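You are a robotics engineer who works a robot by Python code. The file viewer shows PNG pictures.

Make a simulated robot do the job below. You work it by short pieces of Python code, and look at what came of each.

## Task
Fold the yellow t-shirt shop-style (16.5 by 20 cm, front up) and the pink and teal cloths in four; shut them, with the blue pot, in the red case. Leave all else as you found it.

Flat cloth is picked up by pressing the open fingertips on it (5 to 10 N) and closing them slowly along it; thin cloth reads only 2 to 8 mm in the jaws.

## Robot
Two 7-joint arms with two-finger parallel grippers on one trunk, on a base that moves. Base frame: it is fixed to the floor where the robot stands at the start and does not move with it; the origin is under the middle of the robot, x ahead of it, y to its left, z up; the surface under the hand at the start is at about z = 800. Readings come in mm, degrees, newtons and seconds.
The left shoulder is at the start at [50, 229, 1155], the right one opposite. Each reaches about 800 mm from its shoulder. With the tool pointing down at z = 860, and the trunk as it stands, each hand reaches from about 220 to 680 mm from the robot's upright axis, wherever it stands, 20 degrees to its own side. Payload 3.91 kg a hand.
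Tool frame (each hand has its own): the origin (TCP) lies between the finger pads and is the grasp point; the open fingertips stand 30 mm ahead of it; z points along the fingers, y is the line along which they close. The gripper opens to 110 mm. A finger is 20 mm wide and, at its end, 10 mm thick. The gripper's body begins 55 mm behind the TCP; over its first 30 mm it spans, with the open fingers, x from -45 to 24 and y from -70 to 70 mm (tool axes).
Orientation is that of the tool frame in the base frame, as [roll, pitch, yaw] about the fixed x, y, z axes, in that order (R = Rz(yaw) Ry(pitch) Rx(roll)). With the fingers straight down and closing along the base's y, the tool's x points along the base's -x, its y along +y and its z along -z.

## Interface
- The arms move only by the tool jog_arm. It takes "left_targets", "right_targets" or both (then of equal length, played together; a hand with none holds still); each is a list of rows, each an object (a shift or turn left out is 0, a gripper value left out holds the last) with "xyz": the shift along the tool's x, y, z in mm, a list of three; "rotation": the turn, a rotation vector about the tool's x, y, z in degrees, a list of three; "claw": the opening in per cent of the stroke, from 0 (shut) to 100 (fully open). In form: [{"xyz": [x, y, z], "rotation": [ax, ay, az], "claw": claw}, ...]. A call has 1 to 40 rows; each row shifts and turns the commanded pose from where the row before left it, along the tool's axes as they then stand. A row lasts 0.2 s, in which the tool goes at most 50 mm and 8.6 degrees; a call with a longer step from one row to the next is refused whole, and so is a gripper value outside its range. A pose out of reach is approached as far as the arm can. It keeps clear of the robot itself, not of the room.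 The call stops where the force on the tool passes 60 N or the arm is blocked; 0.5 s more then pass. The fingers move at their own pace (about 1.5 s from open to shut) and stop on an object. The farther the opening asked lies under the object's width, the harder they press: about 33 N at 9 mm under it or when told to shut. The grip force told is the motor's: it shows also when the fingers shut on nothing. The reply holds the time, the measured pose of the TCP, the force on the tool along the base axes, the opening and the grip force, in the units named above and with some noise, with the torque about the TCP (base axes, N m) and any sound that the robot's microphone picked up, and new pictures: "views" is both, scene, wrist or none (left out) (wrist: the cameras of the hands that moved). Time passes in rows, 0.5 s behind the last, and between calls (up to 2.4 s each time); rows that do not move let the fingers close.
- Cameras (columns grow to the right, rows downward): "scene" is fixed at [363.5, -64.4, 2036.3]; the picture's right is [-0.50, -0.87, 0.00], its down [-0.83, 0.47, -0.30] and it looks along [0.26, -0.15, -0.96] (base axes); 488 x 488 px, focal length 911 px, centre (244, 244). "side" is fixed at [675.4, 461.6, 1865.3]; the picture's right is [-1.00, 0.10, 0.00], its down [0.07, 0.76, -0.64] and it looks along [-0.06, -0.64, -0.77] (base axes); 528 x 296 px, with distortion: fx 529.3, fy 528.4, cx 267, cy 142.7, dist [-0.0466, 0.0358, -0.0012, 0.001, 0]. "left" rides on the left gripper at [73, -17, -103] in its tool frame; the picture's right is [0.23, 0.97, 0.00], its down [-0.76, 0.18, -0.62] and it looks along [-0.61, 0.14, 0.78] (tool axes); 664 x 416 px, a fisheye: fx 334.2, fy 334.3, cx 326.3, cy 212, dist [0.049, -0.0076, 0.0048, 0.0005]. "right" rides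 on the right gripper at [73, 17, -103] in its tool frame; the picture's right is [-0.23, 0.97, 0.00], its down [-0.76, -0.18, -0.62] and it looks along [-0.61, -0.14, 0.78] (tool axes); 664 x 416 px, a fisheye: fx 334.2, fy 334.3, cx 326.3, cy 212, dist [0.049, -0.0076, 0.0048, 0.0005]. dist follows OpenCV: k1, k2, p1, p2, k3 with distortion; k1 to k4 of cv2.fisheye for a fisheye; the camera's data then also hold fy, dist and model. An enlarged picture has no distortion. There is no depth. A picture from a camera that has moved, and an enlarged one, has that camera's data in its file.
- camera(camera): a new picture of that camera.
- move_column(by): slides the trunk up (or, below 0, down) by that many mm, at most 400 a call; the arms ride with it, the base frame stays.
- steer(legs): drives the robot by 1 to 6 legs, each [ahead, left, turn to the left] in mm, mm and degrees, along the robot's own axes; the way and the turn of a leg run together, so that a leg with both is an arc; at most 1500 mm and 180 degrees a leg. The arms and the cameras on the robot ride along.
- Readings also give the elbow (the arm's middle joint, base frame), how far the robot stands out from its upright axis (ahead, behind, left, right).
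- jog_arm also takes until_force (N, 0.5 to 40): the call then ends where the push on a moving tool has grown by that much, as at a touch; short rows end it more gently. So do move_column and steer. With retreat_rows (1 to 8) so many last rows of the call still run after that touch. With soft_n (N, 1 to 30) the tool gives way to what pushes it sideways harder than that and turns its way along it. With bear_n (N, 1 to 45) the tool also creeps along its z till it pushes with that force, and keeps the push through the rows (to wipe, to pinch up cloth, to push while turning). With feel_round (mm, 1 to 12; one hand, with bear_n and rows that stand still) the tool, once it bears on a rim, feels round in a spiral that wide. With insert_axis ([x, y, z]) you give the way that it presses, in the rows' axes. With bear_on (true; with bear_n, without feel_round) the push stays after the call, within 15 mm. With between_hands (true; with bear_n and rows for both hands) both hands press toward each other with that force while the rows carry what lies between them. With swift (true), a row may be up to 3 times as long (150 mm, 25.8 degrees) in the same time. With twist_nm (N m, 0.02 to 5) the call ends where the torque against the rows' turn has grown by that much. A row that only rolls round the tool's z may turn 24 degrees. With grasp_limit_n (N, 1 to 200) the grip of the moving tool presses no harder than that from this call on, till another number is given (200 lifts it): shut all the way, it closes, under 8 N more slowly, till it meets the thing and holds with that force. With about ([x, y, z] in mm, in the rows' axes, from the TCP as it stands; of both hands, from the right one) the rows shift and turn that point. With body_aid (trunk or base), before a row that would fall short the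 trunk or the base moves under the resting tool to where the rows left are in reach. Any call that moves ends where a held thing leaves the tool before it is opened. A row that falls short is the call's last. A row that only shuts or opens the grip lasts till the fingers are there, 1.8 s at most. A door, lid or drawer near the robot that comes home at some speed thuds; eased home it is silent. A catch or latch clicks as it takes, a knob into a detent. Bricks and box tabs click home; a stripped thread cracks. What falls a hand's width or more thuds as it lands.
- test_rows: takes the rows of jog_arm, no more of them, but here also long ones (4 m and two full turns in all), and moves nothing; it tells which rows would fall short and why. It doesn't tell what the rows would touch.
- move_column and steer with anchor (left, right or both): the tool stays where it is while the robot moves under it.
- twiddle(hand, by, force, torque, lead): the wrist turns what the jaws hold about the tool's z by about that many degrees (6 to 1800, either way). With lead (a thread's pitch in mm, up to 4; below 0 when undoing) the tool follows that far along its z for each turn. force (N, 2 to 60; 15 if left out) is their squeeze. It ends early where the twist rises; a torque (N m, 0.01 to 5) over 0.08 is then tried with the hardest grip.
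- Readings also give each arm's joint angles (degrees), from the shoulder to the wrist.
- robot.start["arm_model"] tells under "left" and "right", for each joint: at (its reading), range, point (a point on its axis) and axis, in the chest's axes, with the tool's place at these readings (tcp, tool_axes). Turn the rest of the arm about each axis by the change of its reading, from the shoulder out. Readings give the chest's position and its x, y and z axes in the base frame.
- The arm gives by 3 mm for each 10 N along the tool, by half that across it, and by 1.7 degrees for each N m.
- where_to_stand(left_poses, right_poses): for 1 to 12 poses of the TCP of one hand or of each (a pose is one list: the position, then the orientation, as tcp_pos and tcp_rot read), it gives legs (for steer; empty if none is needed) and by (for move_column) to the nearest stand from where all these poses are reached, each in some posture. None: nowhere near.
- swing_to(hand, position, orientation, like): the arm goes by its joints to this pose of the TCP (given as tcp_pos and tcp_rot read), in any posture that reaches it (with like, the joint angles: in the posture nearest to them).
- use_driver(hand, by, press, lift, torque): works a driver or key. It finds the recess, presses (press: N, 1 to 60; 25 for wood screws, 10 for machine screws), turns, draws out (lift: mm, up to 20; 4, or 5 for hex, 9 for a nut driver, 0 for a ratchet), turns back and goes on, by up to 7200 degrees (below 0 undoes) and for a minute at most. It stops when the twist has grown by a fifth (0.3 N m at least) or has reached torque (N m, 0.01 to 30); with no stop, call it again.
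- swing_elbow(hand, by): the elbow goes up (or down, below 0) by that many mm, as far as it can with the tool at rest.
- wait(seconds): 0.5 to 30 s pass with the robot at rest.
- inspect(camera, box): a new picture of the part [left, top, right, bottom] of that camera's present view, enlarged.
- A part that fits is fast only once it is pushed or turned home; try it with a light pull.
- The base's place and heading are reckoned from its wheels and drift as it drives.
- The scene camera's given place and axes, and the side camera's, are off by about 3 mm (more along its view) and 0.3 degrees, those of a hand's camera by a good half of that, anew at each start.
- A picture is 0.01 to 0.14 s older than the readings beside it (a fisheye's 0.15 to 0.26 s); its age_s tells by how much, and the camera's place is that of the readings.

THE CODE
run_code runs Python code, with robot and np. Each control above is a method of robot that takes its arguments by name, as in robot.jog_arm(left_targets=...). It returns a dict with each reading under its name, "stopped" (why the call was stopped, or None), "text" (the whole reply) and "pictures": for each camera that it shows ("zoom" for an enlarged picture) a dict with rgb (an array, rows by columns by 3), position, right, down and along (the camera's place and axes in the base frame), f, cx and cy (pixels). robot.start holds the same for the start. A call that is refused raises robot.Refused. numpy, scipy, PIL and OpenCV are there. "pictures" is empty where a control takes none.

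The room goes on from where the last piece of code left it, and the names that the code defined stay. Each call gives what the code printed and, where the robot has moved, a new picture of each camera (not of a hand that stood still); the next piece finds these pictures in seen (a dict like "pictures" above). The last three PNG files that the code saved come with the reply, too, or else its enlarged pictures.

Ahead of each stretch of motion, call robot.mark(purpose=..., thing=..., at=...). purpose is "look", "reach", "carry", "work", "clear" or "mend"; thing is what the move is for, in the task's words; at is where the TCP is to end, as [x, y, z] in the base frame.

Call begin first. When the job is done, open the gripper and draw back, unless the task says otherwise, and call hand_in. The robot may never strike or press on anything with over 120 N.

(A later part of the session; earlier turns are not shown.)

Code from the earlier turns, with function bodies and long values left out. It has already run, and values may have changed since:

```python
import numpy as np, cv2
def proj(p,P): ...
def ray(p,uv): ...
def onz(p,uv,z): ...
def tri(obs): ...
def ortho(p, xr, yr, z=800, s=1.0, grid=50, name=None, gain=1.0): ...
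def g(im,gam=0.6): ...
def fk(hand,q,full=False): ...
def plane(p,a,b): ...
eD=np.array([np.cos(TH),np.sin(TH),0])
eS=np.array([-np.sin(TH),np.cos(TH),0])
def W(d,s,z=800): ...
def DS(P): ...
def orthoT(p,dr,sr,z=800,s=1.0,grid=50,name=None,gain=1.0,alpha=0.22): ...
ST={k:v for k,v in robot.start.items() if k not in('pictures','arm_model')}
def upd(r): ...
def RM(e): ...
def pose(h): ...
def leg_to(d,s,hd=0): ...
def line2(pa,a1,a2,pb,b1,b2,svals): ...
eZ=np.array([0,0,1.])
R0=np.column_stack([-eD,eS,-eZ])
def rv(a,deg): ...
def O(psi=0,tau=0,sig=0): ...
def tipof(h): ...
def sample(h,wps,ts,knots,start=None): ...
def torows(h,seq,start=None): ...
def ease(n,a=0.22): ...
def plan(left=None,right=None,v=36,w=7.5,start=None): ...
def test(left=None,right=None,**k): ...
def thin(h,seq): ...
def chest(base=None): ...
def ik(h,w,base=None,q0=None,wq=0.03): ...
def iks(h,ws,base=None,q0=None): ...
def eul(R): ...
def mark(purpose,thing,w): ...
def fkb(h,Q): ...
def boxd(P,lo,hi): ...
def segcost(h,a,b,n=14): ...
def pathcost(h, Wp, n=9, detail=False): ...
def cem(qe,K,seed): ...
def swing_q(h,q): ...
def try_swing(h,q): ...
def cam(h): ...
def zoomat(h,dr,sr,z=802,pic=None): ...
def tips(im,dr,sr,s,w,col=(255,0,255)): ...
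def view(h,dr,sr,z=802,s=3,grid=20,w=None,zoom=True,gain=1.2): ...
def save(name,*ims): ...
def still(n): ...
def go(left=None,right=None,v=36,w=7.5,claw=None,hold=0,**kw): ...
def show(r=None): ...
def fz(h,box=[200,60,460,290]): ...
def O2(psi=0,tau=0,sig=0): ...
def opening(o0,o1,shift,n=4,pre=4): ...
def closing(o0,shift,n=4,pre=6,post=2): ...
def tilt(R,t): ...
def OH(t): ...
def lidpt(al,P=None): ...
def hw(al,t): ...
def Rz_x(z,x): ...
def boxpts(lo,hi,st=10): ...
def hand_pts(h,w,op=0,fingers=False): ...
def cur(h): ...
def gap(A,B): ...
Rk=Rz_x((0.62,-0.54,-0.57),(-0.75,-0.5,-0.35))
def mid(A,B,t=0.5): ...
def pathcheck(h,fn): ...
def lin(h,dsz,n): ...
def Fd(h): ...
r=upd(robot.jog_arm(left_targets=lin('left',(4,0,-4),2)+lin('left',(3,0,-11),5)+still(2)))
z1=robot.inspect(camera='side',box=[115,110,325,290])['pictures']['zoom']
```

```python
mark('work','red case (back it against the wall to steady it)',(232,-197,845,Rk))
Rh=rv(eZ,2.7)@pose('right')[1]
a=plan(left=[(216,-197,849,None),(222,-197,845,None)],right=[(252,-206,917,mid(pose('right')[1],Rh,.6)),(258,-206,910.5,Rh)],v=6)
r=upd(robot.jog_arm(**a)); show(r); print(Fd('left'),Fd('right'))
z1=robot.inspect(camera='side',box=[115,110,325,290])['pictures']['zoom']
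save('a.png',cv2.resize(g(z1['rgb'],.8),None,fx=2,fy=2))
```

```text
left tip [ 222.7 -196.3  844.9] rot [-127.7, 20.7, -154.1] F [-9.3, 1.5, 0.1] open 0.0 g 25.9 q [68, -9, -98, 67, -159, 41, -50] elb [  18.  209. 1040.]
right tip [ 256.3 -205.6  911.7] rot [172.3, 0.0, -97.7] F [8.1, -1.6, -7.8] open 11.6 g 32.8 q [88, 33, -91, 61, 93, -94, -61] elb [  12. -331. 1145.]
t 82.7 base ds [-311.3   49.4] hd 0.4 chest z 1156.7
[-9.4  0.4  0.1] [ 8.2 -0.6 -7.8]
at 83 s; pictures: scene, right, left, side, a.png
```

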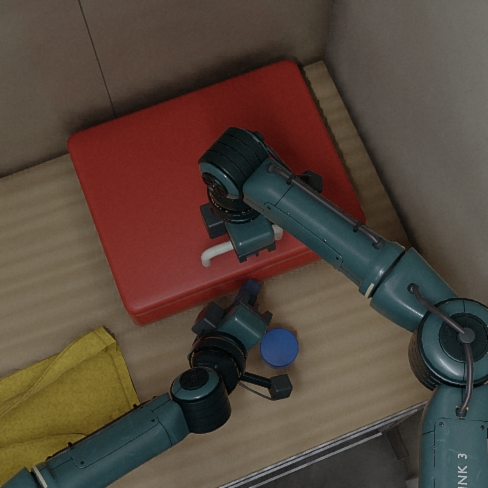

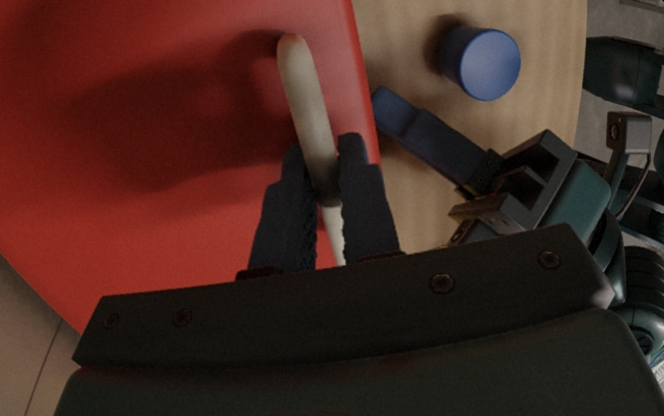

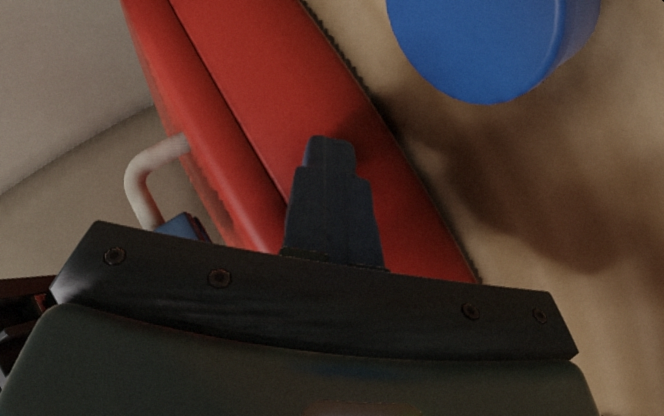

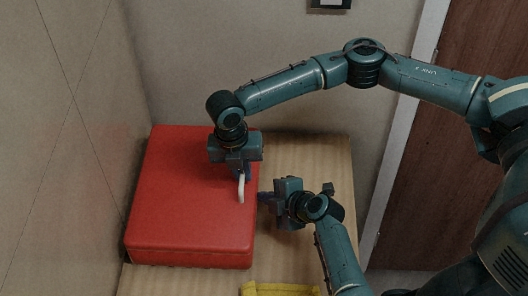

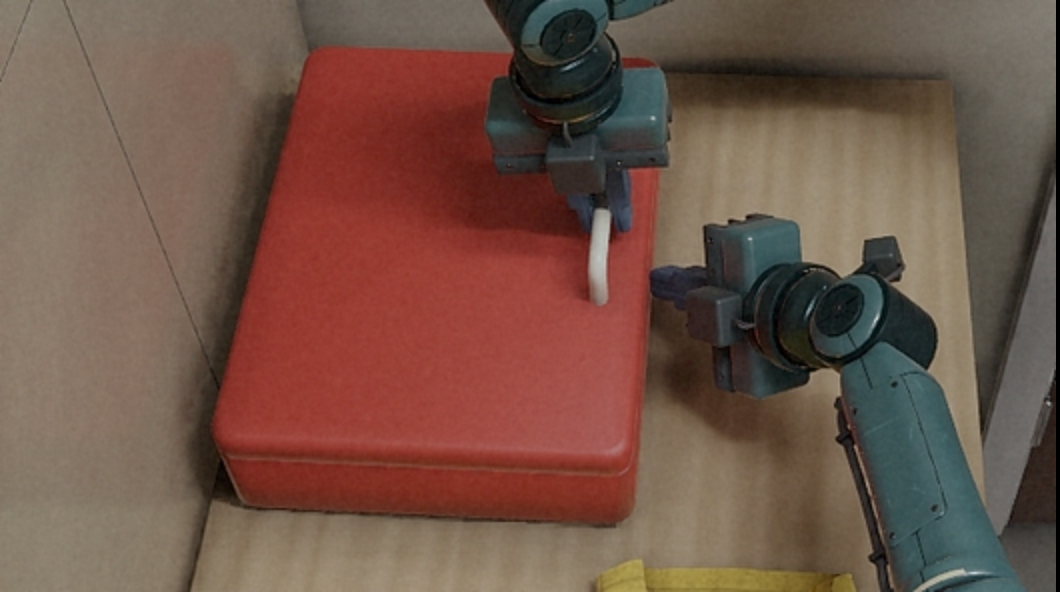

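```python
r=upd(robot.jog_arm(left_targets=lin('left',(3,0,0),1)+lin('left',(25,0,0),10),right_targets=lin('right',(6,0,-3),1)+lin('right',(25,0,0),10),until_force=12)); show(r); print(Fd('left'),Fd('right'))
```

```text
STOPPED: stopped in row 11 (right hand): the force on the tool changed by as much as was asked; the commanded pose now lies on the row's line, as far along as the tool got
left tip [ 246.5 -195.3  846.6] rot [-127.6, 20.7, -153.9] F [-2.7, 0.1, 0.1] open 0.0 g 25.5 q [69, -11, -98, 61, -155, 37, -53] elb [  18.  201. 1045.]
right tip [ 279.8 -205.4  911.3] rot [171.7, -0.1, -97.1] F [-5.0, -1.2, 1.5] open 11.6 g 33.3 q [87, 27, -90, 48, 92, -95, -68] elb [  28. -300. 1143.]
t 85.7 base ds [-311.2   49.4] hd 0.4 chest z 1156.7
stopped in row 11 (right hand): the force on the tool changed by as much as was asked; the commanded pose now lies on the row's line, as far along as the tool got
[-2.7 -0.2  0.1] [-4.8 -1.8  1.5]
at 86 s; pictures: scene, right, left, side
```

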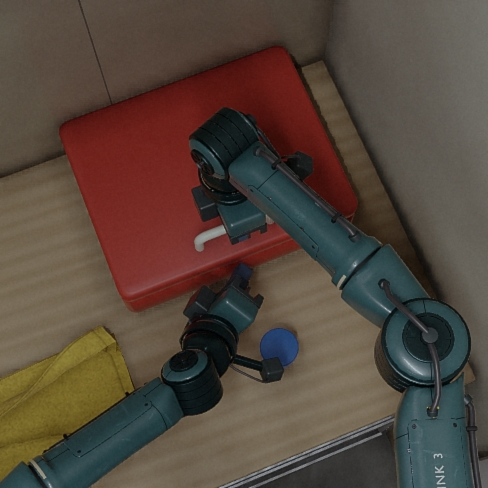

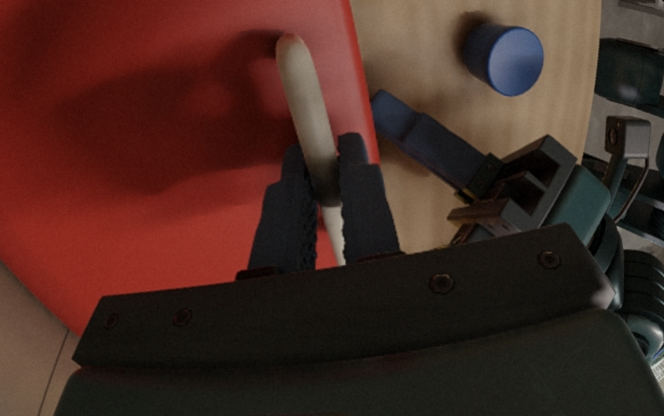

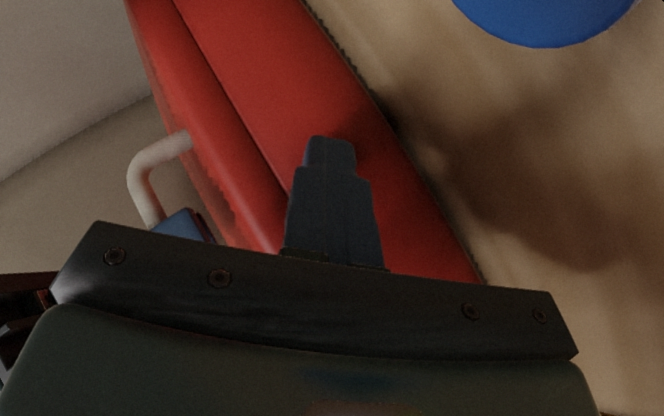

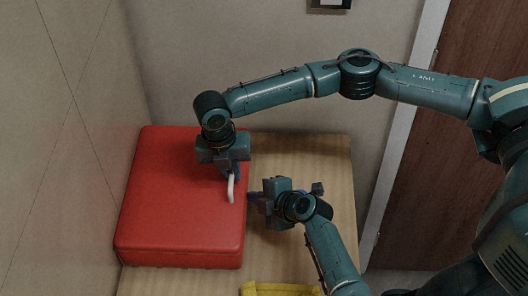

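```python
r=upd(robot.jog_arm(left_targets=lin('left',(8,0,-2),4)+still(2))); show(r); print(Fd('left'),Fd('right'))
```

```text
left tip [ 246.3 -196.8  844.4] rot [-127.5, 20.5, -154.2] F [-14.3, 1.8, 0.1] open 0.0 g 25.9 q [69, -11, -98, 60, -155, 36, -53] elb [  17.  200. 1045.]
right tip [ 279.8 -205.4  911.3] rot [171.7, -0.1, -97.1] F [-5.2, -1.7, 1.5] open 11.6 g 33.3 q [87, 26, -90, 48, 92, -95, -68] elb [  28. -298. 1143.]
t 87.0 base ds [-311.4   49.4] hd 0.4 chest z 1156.9
[-14.4   0.    0.1] [-5.  -2.3  1.5]
at 87 s; pictures: scene, side
```

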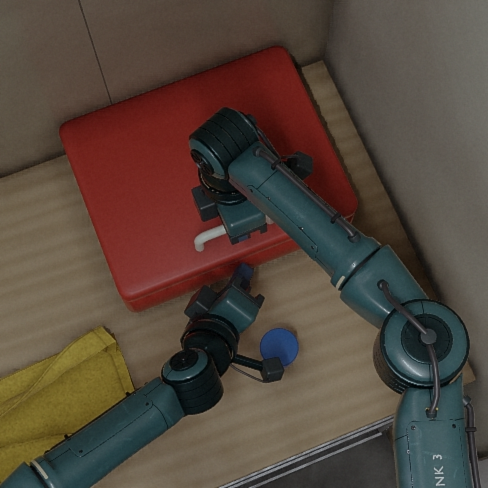

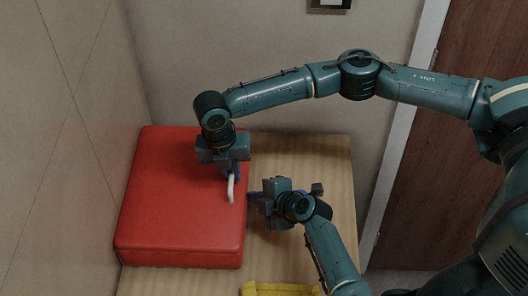

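```python
r=upd(robot.jog_arm(left_targets=lin('left',(11,2,0),4)+still(1),right_targets=lin('right',(-2,0,0),4)+still(1))); show(r); print(Fd('left'),Fd('right'))
r=upd(robot.jog_arm(left_targets=lin('left',(0,0,-6),2),right_targets=lin('right',(4,0,22),2))); show(r); print(Fd('left'),Fd('right'))
z1=robot.inspect(camera='side',box=[100,110,310,290])['pictures']['zoom']
save('a.png',cv2.resize(g(z1['rgb'],.8),None,fx=2,fy=2))
```

```text
left tip [ 246.3 -200.4  843.9] rot [-127.7, 19.7, -155.4] F [-32.0, 4.3, 0.1] open 0.0 g 26.1 q [69, -12, -98, 59, -152, 34, -56] elb [  17.  197. 1047.]
right tip [ 279.9 -205.4  911.3] rot [171.9, -0.1, -97.1] F [5.0, -2.5, -1.2] open 11.6 g 32.9 q [87, 26, -90, 48, 92, -95, -68] elb [  28. -299. 1142.]
t 88.2 base ds [-311.6   49.5] hd 0.4 chest z 1156.8
[-32.3   0.4   0.1] [ 5.3 -1.9 -1.2]
left tip [ 243.1 -202.   839.3] rot [-127.6, 19.4, -155.9] F [-38.5, 5.3, 2.4] open 0.0 g 25.8 q [68, -12, -99, 59, -152, 34, -55] elb [  16.  197. 1044.]
right tip [ 282.6 -205.6  926.3] rot [171.7, -0.2, -97.1] F [6.2, -0.4, -17.8] open 11.6 g 33.3 q [88, 26, -90, 47, 92, -97, -68] elb [  29. -296. 1149.]
t 89.2 base ds [-311.5   49.5] hd 0.4 chest z 1156.8
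[-38.9   0.6   2.4] [  6.2   0.4 -17.8]
at 89 s; pictures: scene, right, left, side, a.png
```

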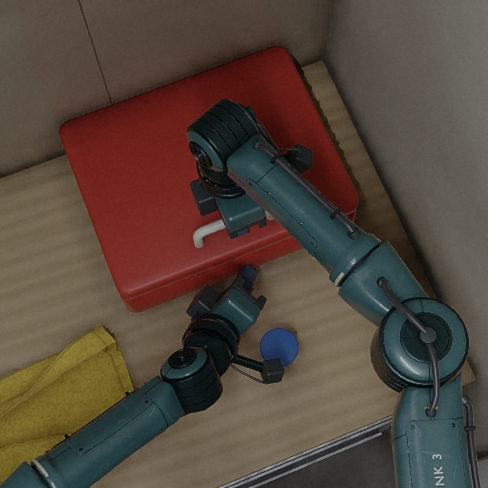

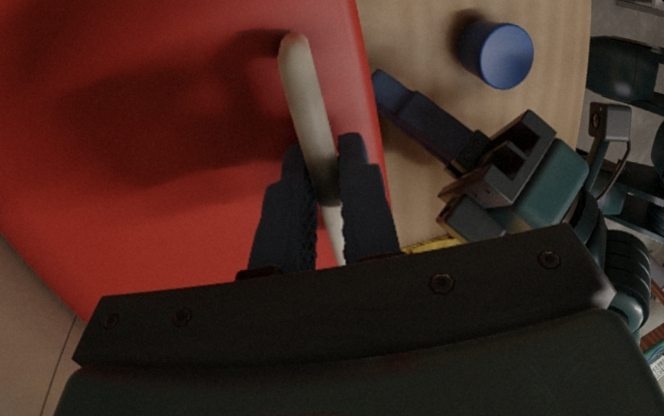

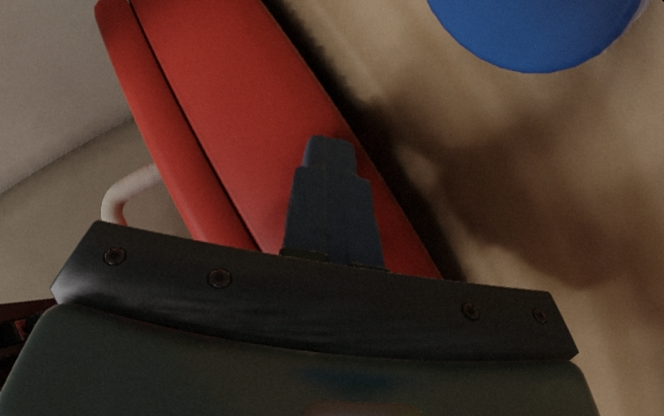

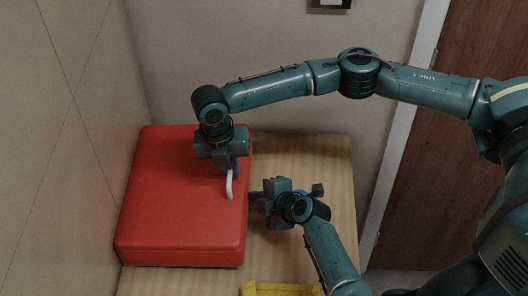

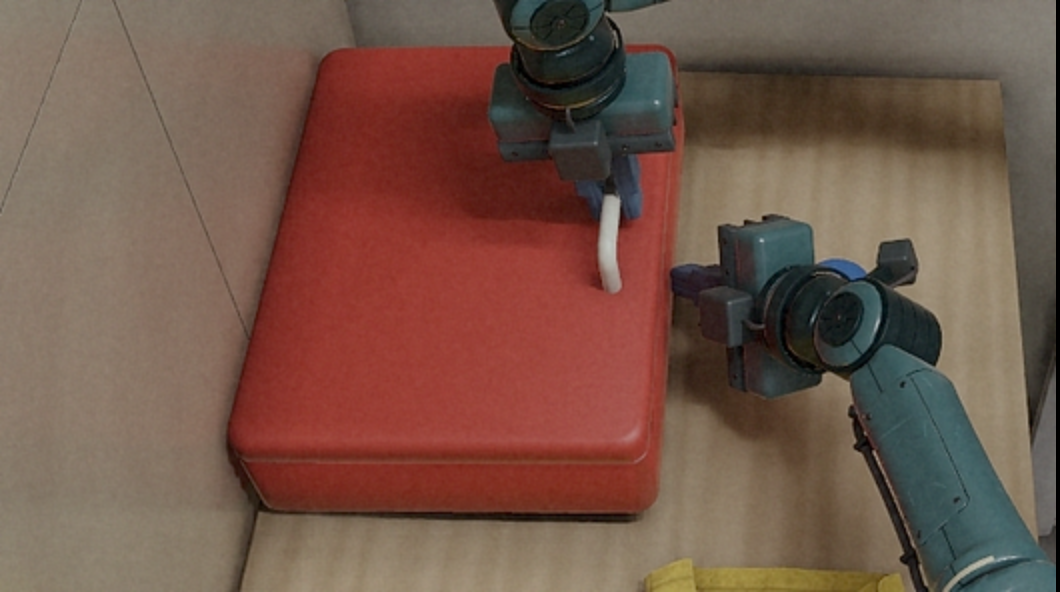

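```python
mark('mend','red case (set it down, to steady it with the pad)',(205,-190,850,Rk))
r=upd(robot.jog_arm(left_targets=lin('left',(-18,0,4),3)+lin('left',(-45,8,8),3),right_targets=lin('right',(-3,0,-18),3)+lin('right',(-1,0,-3),3))); show(r); print(Fd('left'),Fd('right'))
RH=hand_pts('right',cur('right'),12,True)
def padpose(z,contact,op=110):
    z=np.array(z,float); z/=np.linalg.norm(z); x=np.cross([1,0,0],z); x/=np.linalg.norm(x)
    if x[1]>0: x=-x
    R=Rz_x(z,x); y=np.array([R[:,1]@eD,R[:,1]@eS,R[2,1]])
    return (*(np.array(contact)-op/2*y),R,op),y
for z,s in (((0.55,-0.4,-0.73),-125),((0.6,-0.45,-0.66),-130),((0.55,-0.5,-0.67),-140),((0.65,-0.4,-0.65),-140)):
    w,y=padpose(z,(254,s,852)); P=hand_pts('left',w,110,True)
    far=np.array(w[:3])-55*y
    print(z,np.round(w[:3]),'y',y.round(2),'far tip',far.round(),'RH',gap(RH,P).round(),'lidtop',(P[P[:,0]>260][:,2].min()-895).round(),'handle',boxd(P,(275,-262,895),(290,-146,934)).min().round(),'pot',np.hypot(np.maximum(np.hypot(P[:,0]-132,P[:,1]+203)-27,0),np.maximum(P[:,2]-841,0)).min().round())
    test(left=[(w[0]-70,w[1]+10,w[2]+25,w[3],110),w,(w[0]+22,w[1],w[2]-8,w[3])])
```

```text
left tip [ 204.1 -185.1  848.5] rot [-127.4, 21.1, -153.2] F [0.2, -0.2, 0.0] open 0.0 g 26.0 q [67, -6, -98, 74, -163, 46, -47] elb [  19.  224. 1034.]
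right tip [ 279.2 -204.8  912.7] rot [171.9, -0.1, -97.1] F [-3.0, 0.5, -2.8] open 11.6 g 32.7 q [87, 27, -89, 50, 91, -95, -67] elb [  26. -302. 1142.]
t 90.9 base ds [-311.5   49.5] hd 0.4 chest z 1156.9
[ 0.2 -0.2  0. ] [-3.   0.1 -2.8]
(0.55, -0.4, -0.73) [ 300. -110.  879.] y [-0.83 -0.26 -0.48] far tip [346. -96. 905.] RH 26.0 lidtop 5.0 handle 44.0 pot 101.0
16 rows: every row is in reach
(0.6, -0.45, -0.66) [ 298. -111.  879.] y [-0.8  -0.34 -0.5 ] far tip [342. -93. 907.] RH 42.0 lidtop 6.0 handle 43.0 pot 96.0
17 rows: every row is in reach
(0.55, -0.5, -0.67) [ 300. -122.  876.] y [-0.84 -0.33 -0.44] far tip [ 346. -104.  900.] RH 35.0 lidtop -1.0 handle 40.0 pot 94.0
17 rows: every row is in reach
(0.65, -0.4, -0.65) [ 296. -121.  882.] y [-0.76 -0.34 -0.55] far tip [ 338. -103.  913.] RH 29.0 lidtop 13.0 handle 42.0 pot 85.0
17 rows: every row is in reach
at 91 s; pictures: scene, right, left, side
```

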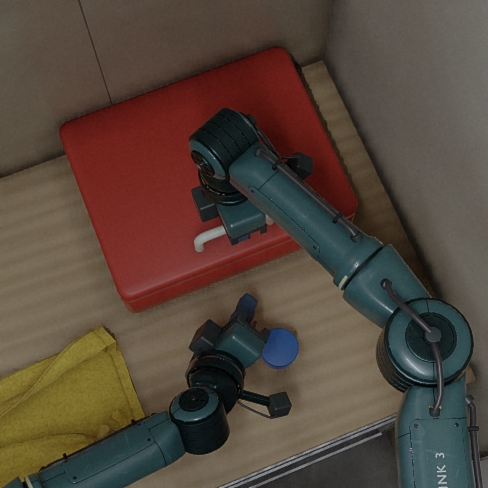

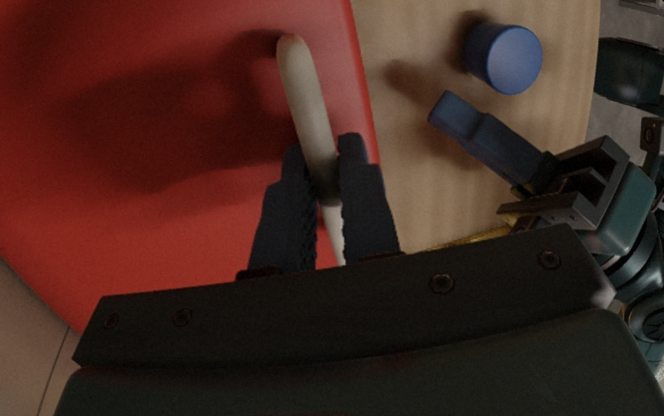

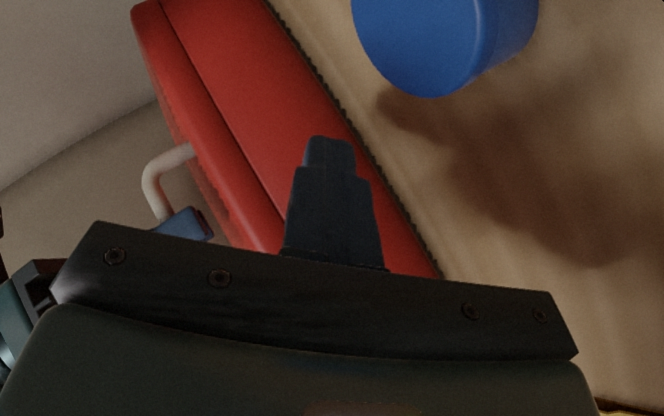

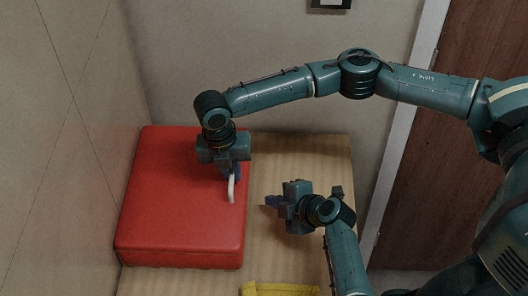

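```python
w,y=padpose((0.72,-0.38,-0.58),(254,-132,856)); Rp=w[3]
P=hand_pts('left',w,110,True); print(np.round(w[:3]),y.round(2),'RH',gap(RH,P).round(),'lidtop',(P[P[:,0]>260][:,2].min()-895).round())
wl=[(195,-135,895,mid(Rk,Rp,.75),110),(w[0]-55,w[1],w[2]+12,Rp),(w[0]-14,w[1],w[2],Rp)]
test(left=wl,v=22)
print(pathcheck('left',lambda P:[boxd(P,(254,-370,800),(525,-25,895)).min(),np.hypot(np.maximum(np.hypot(P[:,0]-132,P[:,1]+203)-27,0),np.maximum(P[:,2]-841,0)).min(),P[:,2].min()-800,gap(RH,P)]))
```

```text
[ 292. -110.  889.] [-0.69 -0.39 -0.6 ] RH 44.0 lidtop 22.0
16 rows: every row is in reach
[14. 30. 37. 50.]
at 91 s; pictures: scene, side
```

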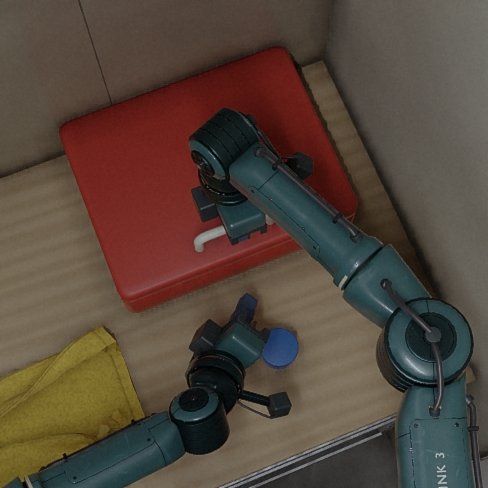

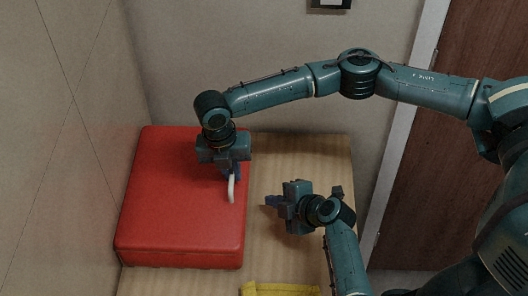

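```python
mark('reach','red case (steady its body with the pad)',w)
go(left=wl,v=22)
mark('work','red case (steady its body with the pad)',w)
r=upd(robot.jog_arm(left_targets=lin('left',(14,0,0),3)+lin('left',(9,0,-3),3)+still(2))); show(r); print(Fd('left'),Fd('right'))
```

```text
left tip [ 278.2 -111.6  889. ] rot [-134.0, -33.0, -97.3] F [-0.2, 0.0, 0.1] open 109.9 g 0.0 q [68, 0, -87, 75, -159, 54, 16] elb [  25.  257. 1039.]
right tip [ 279.1 -204.8  912.5] rot [171.8, -0.1, -97.1] F [-3.4, 0.9, -2.9] open 11.6 g 33.6 q [87, 27, -89, 49, 91, -96, -67] elb [  26. -302. 1142.]
t 94.3 base ds [-311.4   49.5] hd 0.4 chest z 1156.9
left tip [ 294.2 -113.3  886.4] rot [-135.4, -33.1, -97.5] F [-10.7, 2.8, 1.2] open 109.9 g 0.3 q [68, -2, -86, 70, -155, 50, 12] elb [  27.  250. 1044.]
right tip [ 279.9 -205.3  911.9] rot [171.9, -0.1, -97.1] F [2.0, -0.8, -4.8] open 11.6 g 33.0 q [87, 27, -89, 49, 91, -95, -67] elb [  27. -301. 1142.]
t 96.0 base ds [-311.5   49.5] hd 0.4 chest z 1156.9
[-11.    1.5   1.2] [ 2.1 -0.6 -4.8]
at 96 s; pictures: scene, left, side
```

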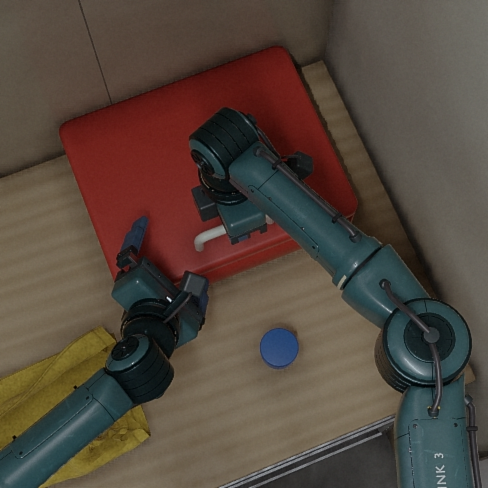

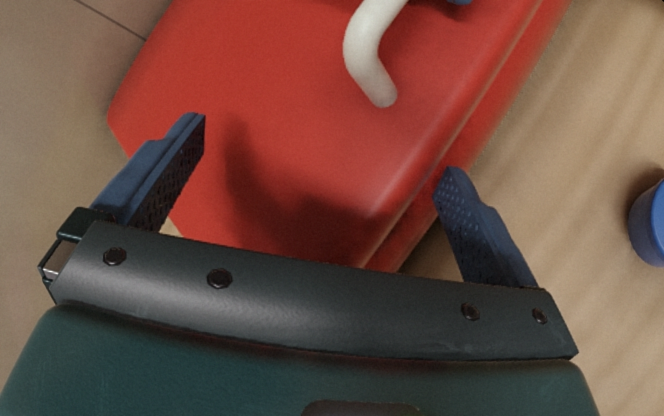

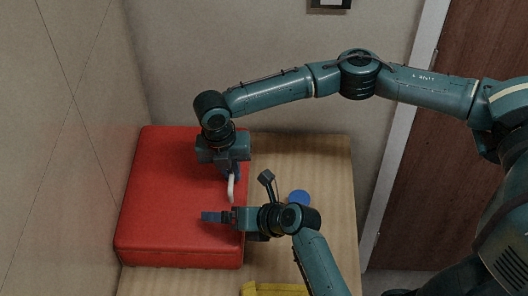

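```python
r=upd(robot.jog_arm(left_targets=lin('left',(13,0,-6),4)+still(2))); show(r); print(Fd('left'),Fd('right'))
```

```text
left tip [ 296.1 -117.6  881.4] rot [-137.8, -33.3, -97.8] F [-28.3, 7.8, 4.9] open 110.2 g 0.8 q [69, -2, -86, 67, -151, 48, 8] elb [  27.  246. 1046.]
right tip [ 280.  -205.3  912. ] rot [172.0, -0.1, -97.1] F [6.6, -1.8, -7.1] open 11.6 g 33.3 q [87, 26, -89, 48, 91, -95, -68] elb [  27. -300. 1141.]
t 97.3 base ds [-311.5   49.5] hd 0.4 chest z 1156.9
[-29.    4.3   4.9] [ 6.8 -1.  -7.1]
at 97 s; pictures: scene, left, side
```

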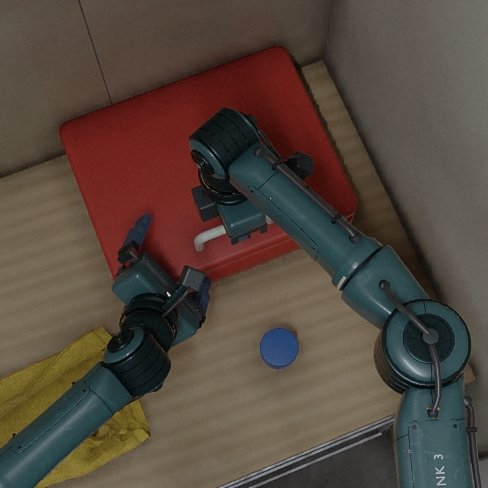

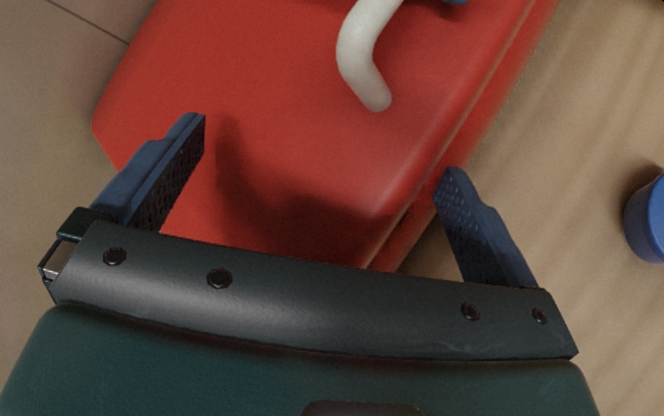

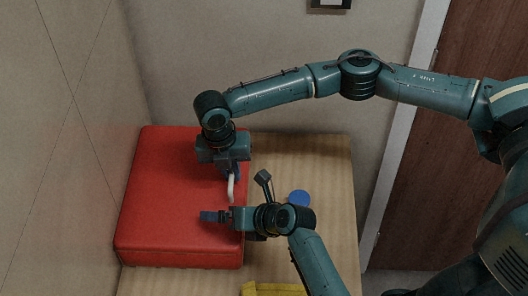

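```python
def cpt():
    p,R=pose('left'); return DS(p+R@np.array([0,55,30])).round(1)
print(cpt(), DS(W(294.2,-113.3,886.4)+RM([-135.4,-33.1,-97.5])[:,1]*55).round(1))
mark('work','red case (free the lid from its catch)',(285,-205,930,pose('right')[1]))
r=upd(robot.jog_arm(left_targets=lin('left',(4,1,-9),4)+still(1),right_targets=lin('right',(4,0,12),4)+still(1))); show(r); print(Fd('left'),Fd('right'),cpt())
z1=robot.inspect(camera='side',box=[100,110,310,290])['pictures']['zoom']
save('a.png',cv2.resize(g(z1['rgb'],.8),None,fx=2,fy=2))
```

```text
[ 255.  -137.3  850.5] [ 254.9 -134.   854. ]
left tip [ 295.2 -118.9  876. ] rot [-138.5, -33.9, -97.8] F [-35.6, 8.4, 9.5] open 110.2 g 0.5 q [68, -2, -86, 66, -150, 46, 8] elb [  26.  245. 1044.]
right tip [ 282.1 -205.3  923.8] rot [172.0, -0.1, -97.2] F [2.5, -1.6, -7.4] open 11.6 g 32.8 q [88, 26, -89, 47, 91, -96, -68] elb [  29. -296. 1146.]
t 98.4 base ds [-311.5   49.4] hd 0.4 chest z 1157.0
[-36.4   4.    9.5] [ 2.7 -1.3 -7.4] [ 253.7 -138.7  845.7]
at 98 s; pictures: scene, right, left, side, a.png
```

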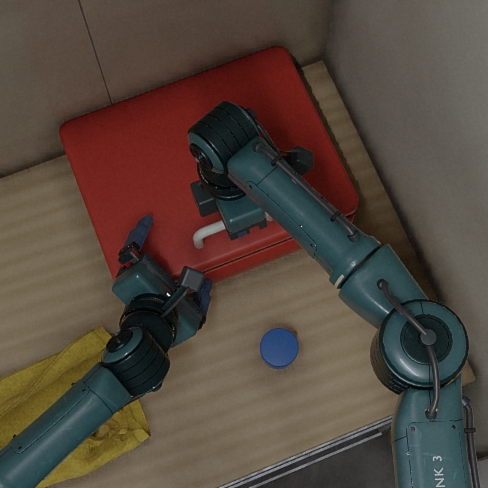

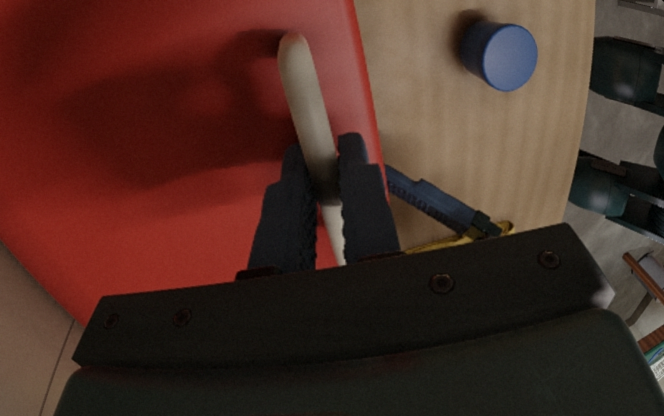

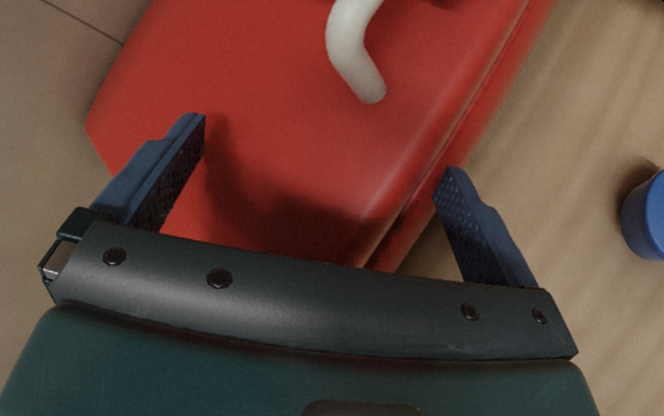

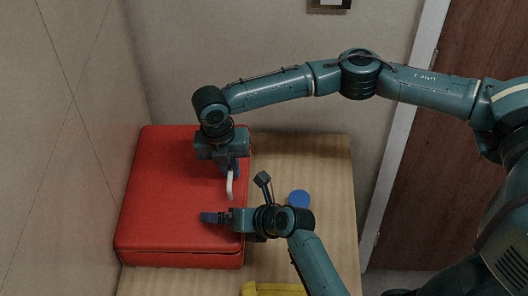

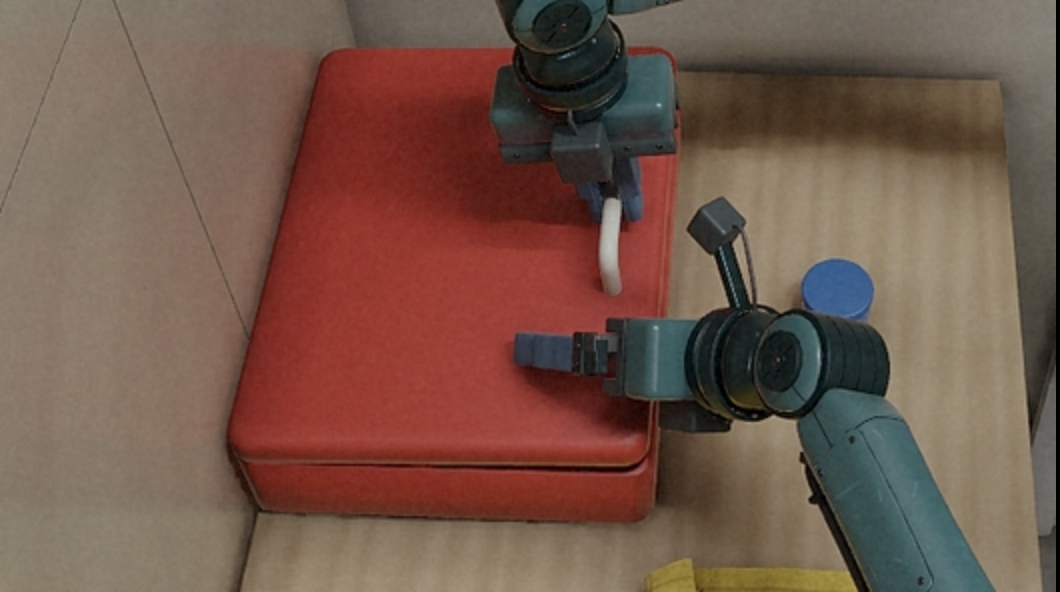

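```python
mark('clear','red case (left hand off the body)',(165,-70,935,Rp))
r=upd(robot.jog_arm(left_targets=lin('left',(-32,3,16),2)+lin('left',(-125,45,45),4))); show(r); print(Fd('left'),Fd('right'))
HG=np.array([523.,872.]); HB=np.array([282.5,927.])
def OH(t): return rv(eS,-t)@rv(eZ,90)@R0
def hw(al,t,dd=0):
    b=lidpt(al); R=OH(t); z=R[:,2]
    return (b[0]+dd+17*(z@eD),-205,b[1]+17*z[2],R)
wr_=[hw(5,-6,-30),hw(12,0,-82)]
print([np.round(x[:3]) for x in wr_]); test(right=wr_,v=12)
mark('work','red case (draw it off the wall, lid ajar)',wr_[-1])
go(right=wr_,v=12,hold=2); print(Fd('right'))
z1=robot.inspect(camera='side',box=[100,110,310,290])['pictures']['zoom']
save('a.png',cv2.resize(g(z1['rgb'],.8),None,fx=2,fy=2))
```

```text
left tip [156.1 -70.6 923. ] rot [-134.0, -33.2, -97.0] F [0.3, -0.1, 0.1] open 109.9 g 0.0 q [68, 10, -90, 109, -164, 76, 28] elb [  24.  312. 1040.]
right tip [ 282.1 -205.   925.4] rot [171.4, -0.1, -97.1] F [-5.9, -0.4, -0.8] open 11.6 g 33.5 q [88, 26, -89, 47, 92, -97, -68] elb [  29. -296. 1147.]
t 100.2 base ds [-311.3   49.4] hd 0.4 chest z 1156.6
[ 0.3 -0.1  0.1] [-5.8 -1.1 -0.8]
[array([ 256., -205.,  931.]), array([ 217., -205.,  959.])]
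8 rows: every row is in reach
left tip [156.4 -70.6 922.5] rot [-134.1, -33.2, -97.0] F [0.1, -0.1, 0.1] open 109.9 g 0.1 q [68, 10, -90, 109, -164, 76, 28] elb [  24.  312. 1041.]
right tip [ 219.8 -204.8  957.3] rot [-179.4, -0.1, -96.9] F [1.9, -0.4, -2.8] open 11.6 g 33.1 q [91, 45, -87, 85, 90, -93, -50] elb [ -23. -384. 1161.]
t 102.2 base ds [-311.4   49.4] hd 0.4 chest z 1157.6
[ 1.9 -0.2 -2.8]
at 102 s; pictures: scene, right, left, side, a.png
```

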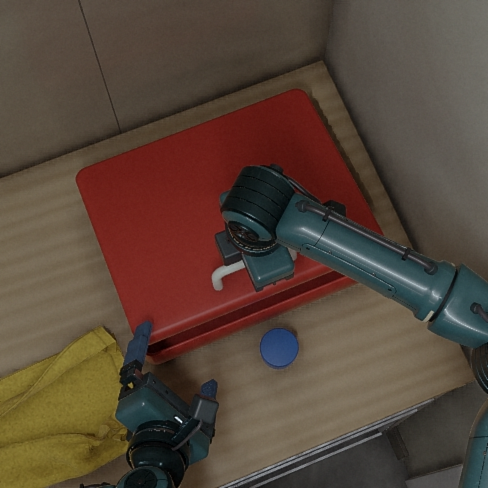

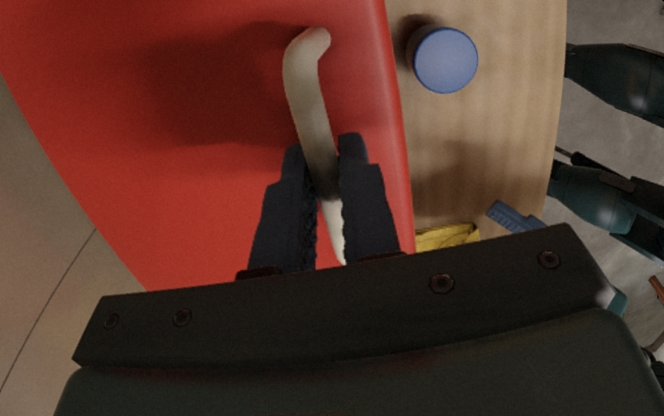

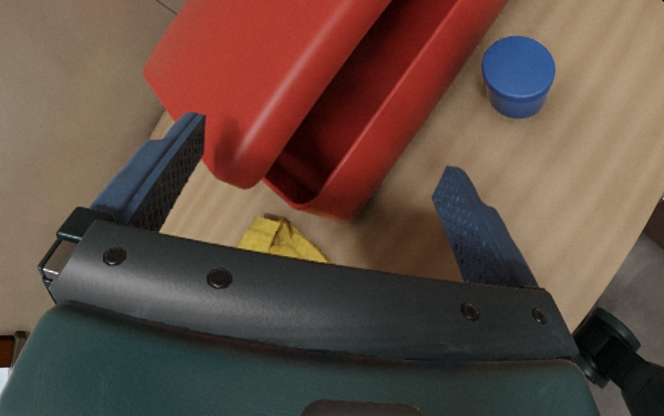

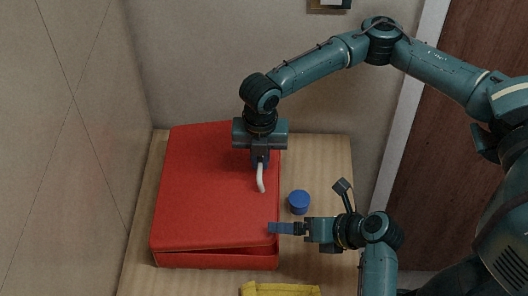

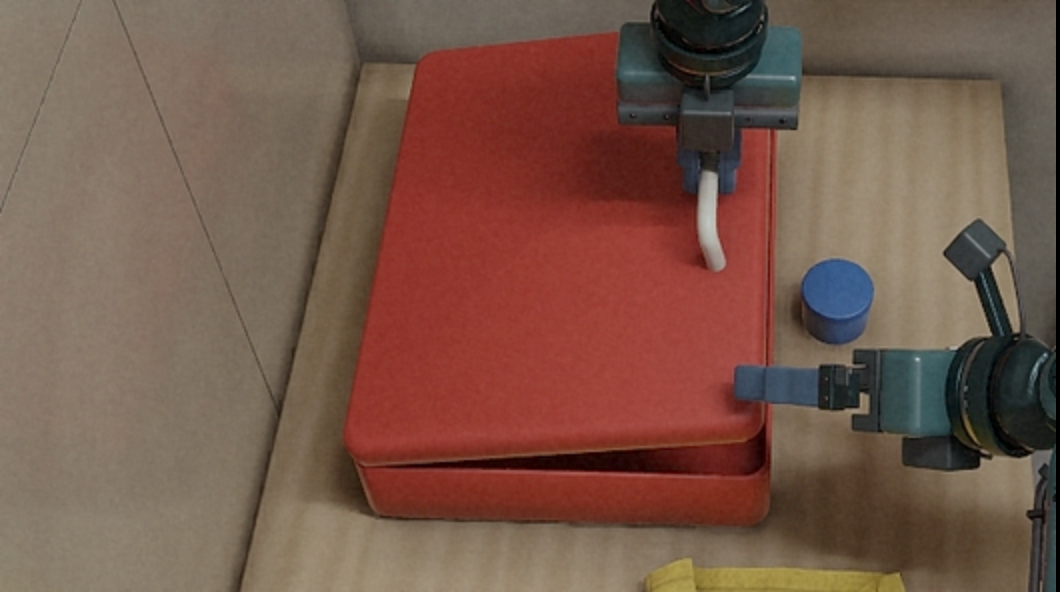

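```python
HG=np.array([442.,872.]); HB=np.array([201.5,927.])
def inner(al,r=215,s=-72): 
    p=lidpt(al,(HG[0]-r,HG[1]+19)); return (p[0],s,p[1])
Rq=Rz_x((0.86,-0.45,-0.15),(-0.3,-0.8,0.5))
Rq2=Rz_x((0.89,-0.43,-0.08),(-0.3,-0.8,0.5))
print(np.round(inner(54)),np.round(inner(88)),np.round(hw(54,18)[:3]))
p54=inner(54)
wl=[(110,-45,945,mid(Rp,Rq,.3),70),(130,-40,1000,mid(Rp,Rq,.7),20),(p54[0]-70,-58,p54[2]-14,Rq,0)]
wr_=[hw(14,1),hw(34,9),hw(54,18)]
test(left=wl,right=wr_,v=24)
test(left=wl+[(p54[0]-8,-72,p54[2]-6,Rq),(*inner(70),Rq),(*inner(88),Rq2)])
iks('right',[hw(a,t) for a,t in((12,0),(34,9),(54,18))],q0=np.array(ST['right_joint angles']))
```

```text
[ 331.  -72. 1057.] [ 453.  -72. 1088.] [ 350. -205. 1083.]
15 rows: left hand would fall short: row 11, 12, 13, 14, 15 (row 11: the arm would meet the robot's body; short by 25.0 mm and 2.0 degrees; another posture of the arm reaches the last pose; with body_aid the robot looks for a place from which the rows are in reach)
16 rows: left hand would fall short: row 7, 8, 9, 10, 11, 12, 13, 14, 15, 16 (row 7: the arm would meet the robot's body; short by 27.0 mm and 2.0 degrees; another posture of the arm reaches the last pose; with body_aid the robot looks for a place from which the rows are in reach)
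right [ 218. -205.  959.] err 0.0 [91, 45, -87, 85, 90, -93, -50] elb [ -23. -383. 1162.]
right [ 276. -205. 1035.] err 0.0 [98, 39, -85, 74, 88, -94, -55] elb [  -9. -361. 1194.]
right [ 350. -205. 1083.] err 0.0 [102, 30, -85, 56, 85, -88, -64] elb [  14. -317. 1216.]
at 102 s; pictures: scene, side
```

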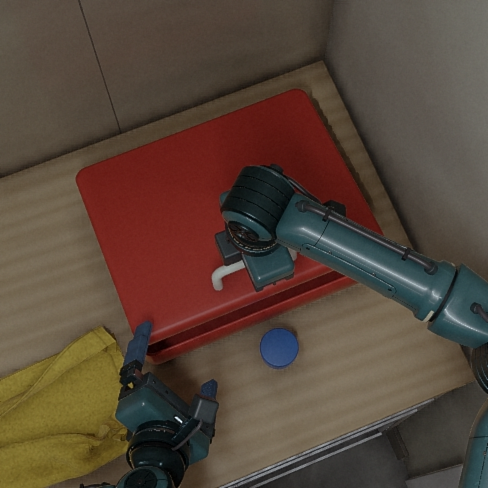

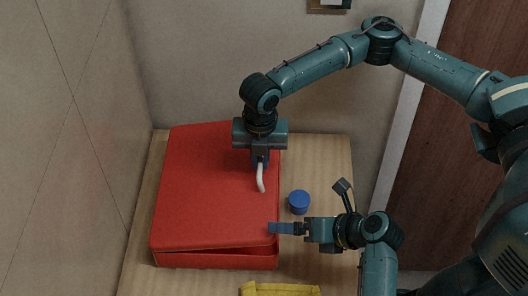

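```python
for x in ((0,0,-1),(-0.4,-0.9,0),(0,0,1),(0.4,0.9,0)):
    Rq=Rz_x((0.88,-0.44,-0.16),x); print(x)
    iks('left',[(200,-20,1040,Rq),(*inner(54),Rq),(*inner(88),Rz_x((0.89,-0.43,-0.08),x))],q0=np.array([85,15,-90,70,20,-30,40.]))
```

```text
(0, 0, -1)
left [ 200  -20 1040] err 0.0 [61, 21, -78, 119, -9, -69, 72] elb [  -2.  372. 1016.]
left [ 331.  -72. 1057.] err 0.0 [69, 8, -75, 85, -1, -49, 69] elb [  29.  303. 1052.]
left [ 453.  -72. 1088.] err 0.1 [75, -6, -69, 45, -2, -23, 65] elb [  37.  229. 1088.]
(-0.4, -0.9, 0)
left [ 200  -20 1040] err 0.0 [19, -5, -39, 119, -12, -59, 107] elb [-148.  236.  871.]
left [ 331.  -72. 1057.] err 0.1 [41, -11, -37, 85, -7, -47, 112] elb [-50. 207. 942.]
left [ 453.  -72. 1088.] err 0.1 [62, -17, -27, 45, -1, -22, 108] elb [   7.  177. 1037.]
(0, 0, 1)
left [ 200  -20 1040] err 0.0 [131, -10, -144, 119, 8, -69, -23] elb [ -21.  211. 1343.]
left [ 331.  -72. 1057.] err 0.0 [120, -12, -144, 85, 8, -45, -30] elb [   7.  205. 1296.]
left [ 453.  -72. 1088.] err 0.1 [104, -14, -144, 45, 0, -24, -31] elb [  31.  191. 1215.]
(0.4, 0.9, 0)
left [ 200  -20 1040] err 0.0 [95, 18, -111, 119, -2, -72, 18] elb [  37.  359. 1175.]
left [ 331.  -72. 1057.] err 0.0 [96, 7, -109, 85, 4, -48, 16] elb [  47.  298. 1182.]
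left [ 453.  -72. 1088.] err 0.0 [92, -5, -108, 45, -1, -23, 19] elb [  46.  231. 1161.]
at 102 s; pictures: none, as the robot has not moved
```

```python
Rq=Rz_x((0.88,-0.44,-0.16),(0,0,-1)); Rq2=Rz_x((0.89,-0.43,-0.08),(0,0,-1))
wl=[(118,-48,940,Rp,75),(112,-40,975,Rp,30),(125,-40,1015,Rp,0)]
wr_=[hw(15,1),hw(34,9),hw(54,18)]
r=test(left=wl,right=wr_,v=22)
if 'every row' in r['text']:
    mark('work','red case (open the lid)',wr_[-1])
    go(left=wl,right=wr_,v=22,hold=2); print(Fd('right'))
    wp=(235,-30,1040,Rq)
    q,e,_=ik('left',wp,q0=np.array([62,18,-78,110,-5,-65,70.])); print(q.round(),e)
    mark('reach','red case (inside of the lid)',wp)
    try_swing('left',q)
```

```text
13 rows: every row is in reach
left tip [ 124.1  -40.8 1015.8] rot [-133.8, -33.1, -97.3] F [-0.1, 0.0, 0.1] open 0.0 g 26.2 q [76, 13, -82, 123, -152, 88, 27] elb [  36.  331. 1089.]
right tip [ 348.6 -205.2 1082.6] rot [-162.2, -0.1, -97.3] F [-2.8, -0.7, 2.0] open 11.6 g 32.8 q [101, 30, -83, 56, 83, -89, -64] elb [  15. -316. 1212.]
t 105.3 base ds [-311.3   49.4] hd 0.4 chest z 1157.5
[-2.7 -1.   2. ]
[ 62.  19. -77. 111.  -7. -63.  71.] 0.001712189985289027
left tip [ 234.3  -29.6 1040. ] rot [-179.7, 80.8, 147.0] F [0.0, -0.1, 0.4] open 0.0 g 25.8 q [64, 19, -79, 111, -7, -64, 73] elb [   8.  362. 1028.]
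right tip [ 348.5 -205.2 1082.6] rot [-162.1, -0.1, -97.3] F [-3.1, -0.7, 2.4] open 11.6 g 33.1 q [101, 30, -83, 56, 83, -90, -64] elb [  15. -317. 1211.]
t 109.2 base ds [-311.3   49.4] hd 0.4 chest z 1156.3
at 109 s; pictures: scene, right, left, side
```

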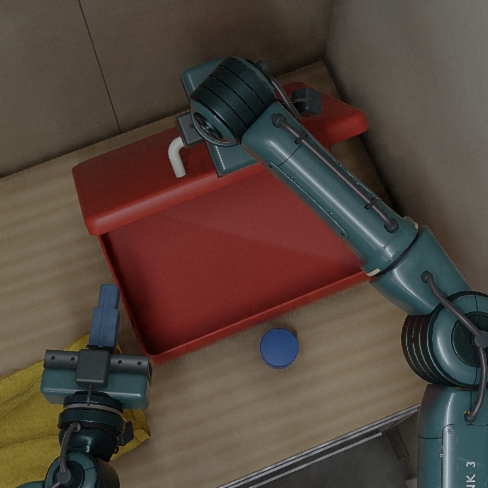

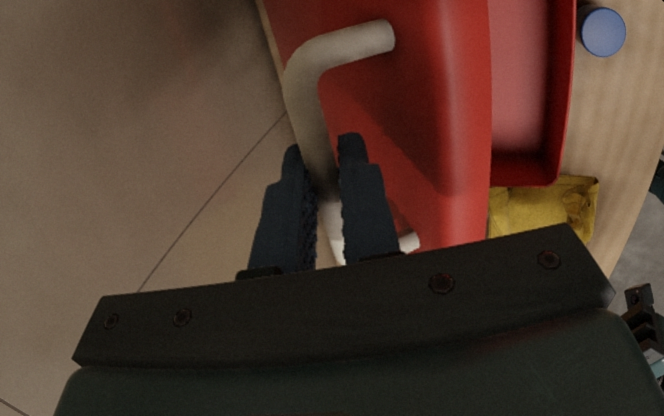

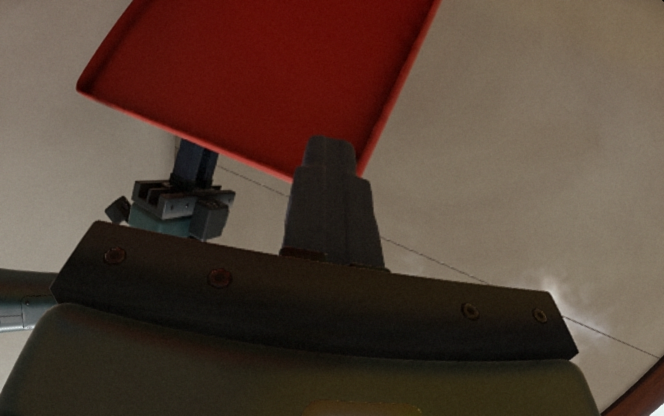

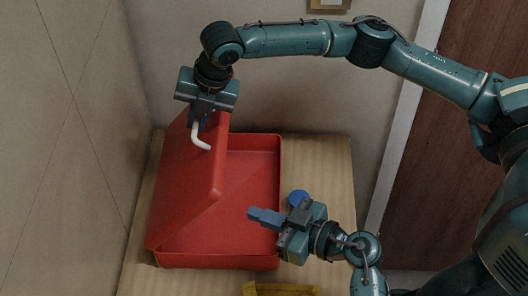

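```python
mark('reach','red case (inside of the lid)',(321,-75,1048,Rq))
go(left=[(321,-75,1048,Rq)],v=22); print(Fd('left'),Fd('right'))
mark('clear','red case (handle)',(320,-205,1150,OH(18)))
r=upd(robot.jog_arm(right_targets=[{'claw':27/1.1}]+still(1))); show(r); print(Fd('left'),Fd('right'))
```

```text
left tip [ 320.9  -75.6 1047.5] rot [179.5, 80.8, 145.8] F [-0.8, 0.2, -0.7] open 0.0 g 25.9 q [69, 8, -77, 87, -3, -50, 72] elb [  28.  304. 1049.]
right tip [ 349.  -205.1 1082.7] rot [-162.0, -0.1, -97.3] F [-2.3, -1.3, 3.2] open 11.6 g 32.9 q [101, 30, -83, 56, 83, -89, -64] elb [  15. -317. 1211.]
t 110.7 base ds [-311.4   49.5] hd 0.4 chest z 1156.0
[-0.8  0.1 -0.7] [-2.1 -1.6  3.2]
left tip [ 321.4  -75.6 1047.6] rot [179.6, 80.8, 145.8] F [-0.7, -0.6, -0.3] open 0.0 g 25.7 q [69, 8, -77, 87, -3, -50, 72] elb [  29.  305. 1049.]
right tip [ 349.6 -205.3 1082.4] rot [-162.1, -0.1, -97.3] F [-0.5, -0.1, 0.4] open 26.4 g 0.1 q [101, 30, -83, 56, 83, -90, -64] elb [  15. -317. 1211.]
t 111.9 base ds [-311.3   49.4] hd 0.4 chest z 1156.0
[-0.6 -0.7 -0.3] [-0.5 -0.2  0.4]
at 112 s; pictures: scene, right, left, side
```

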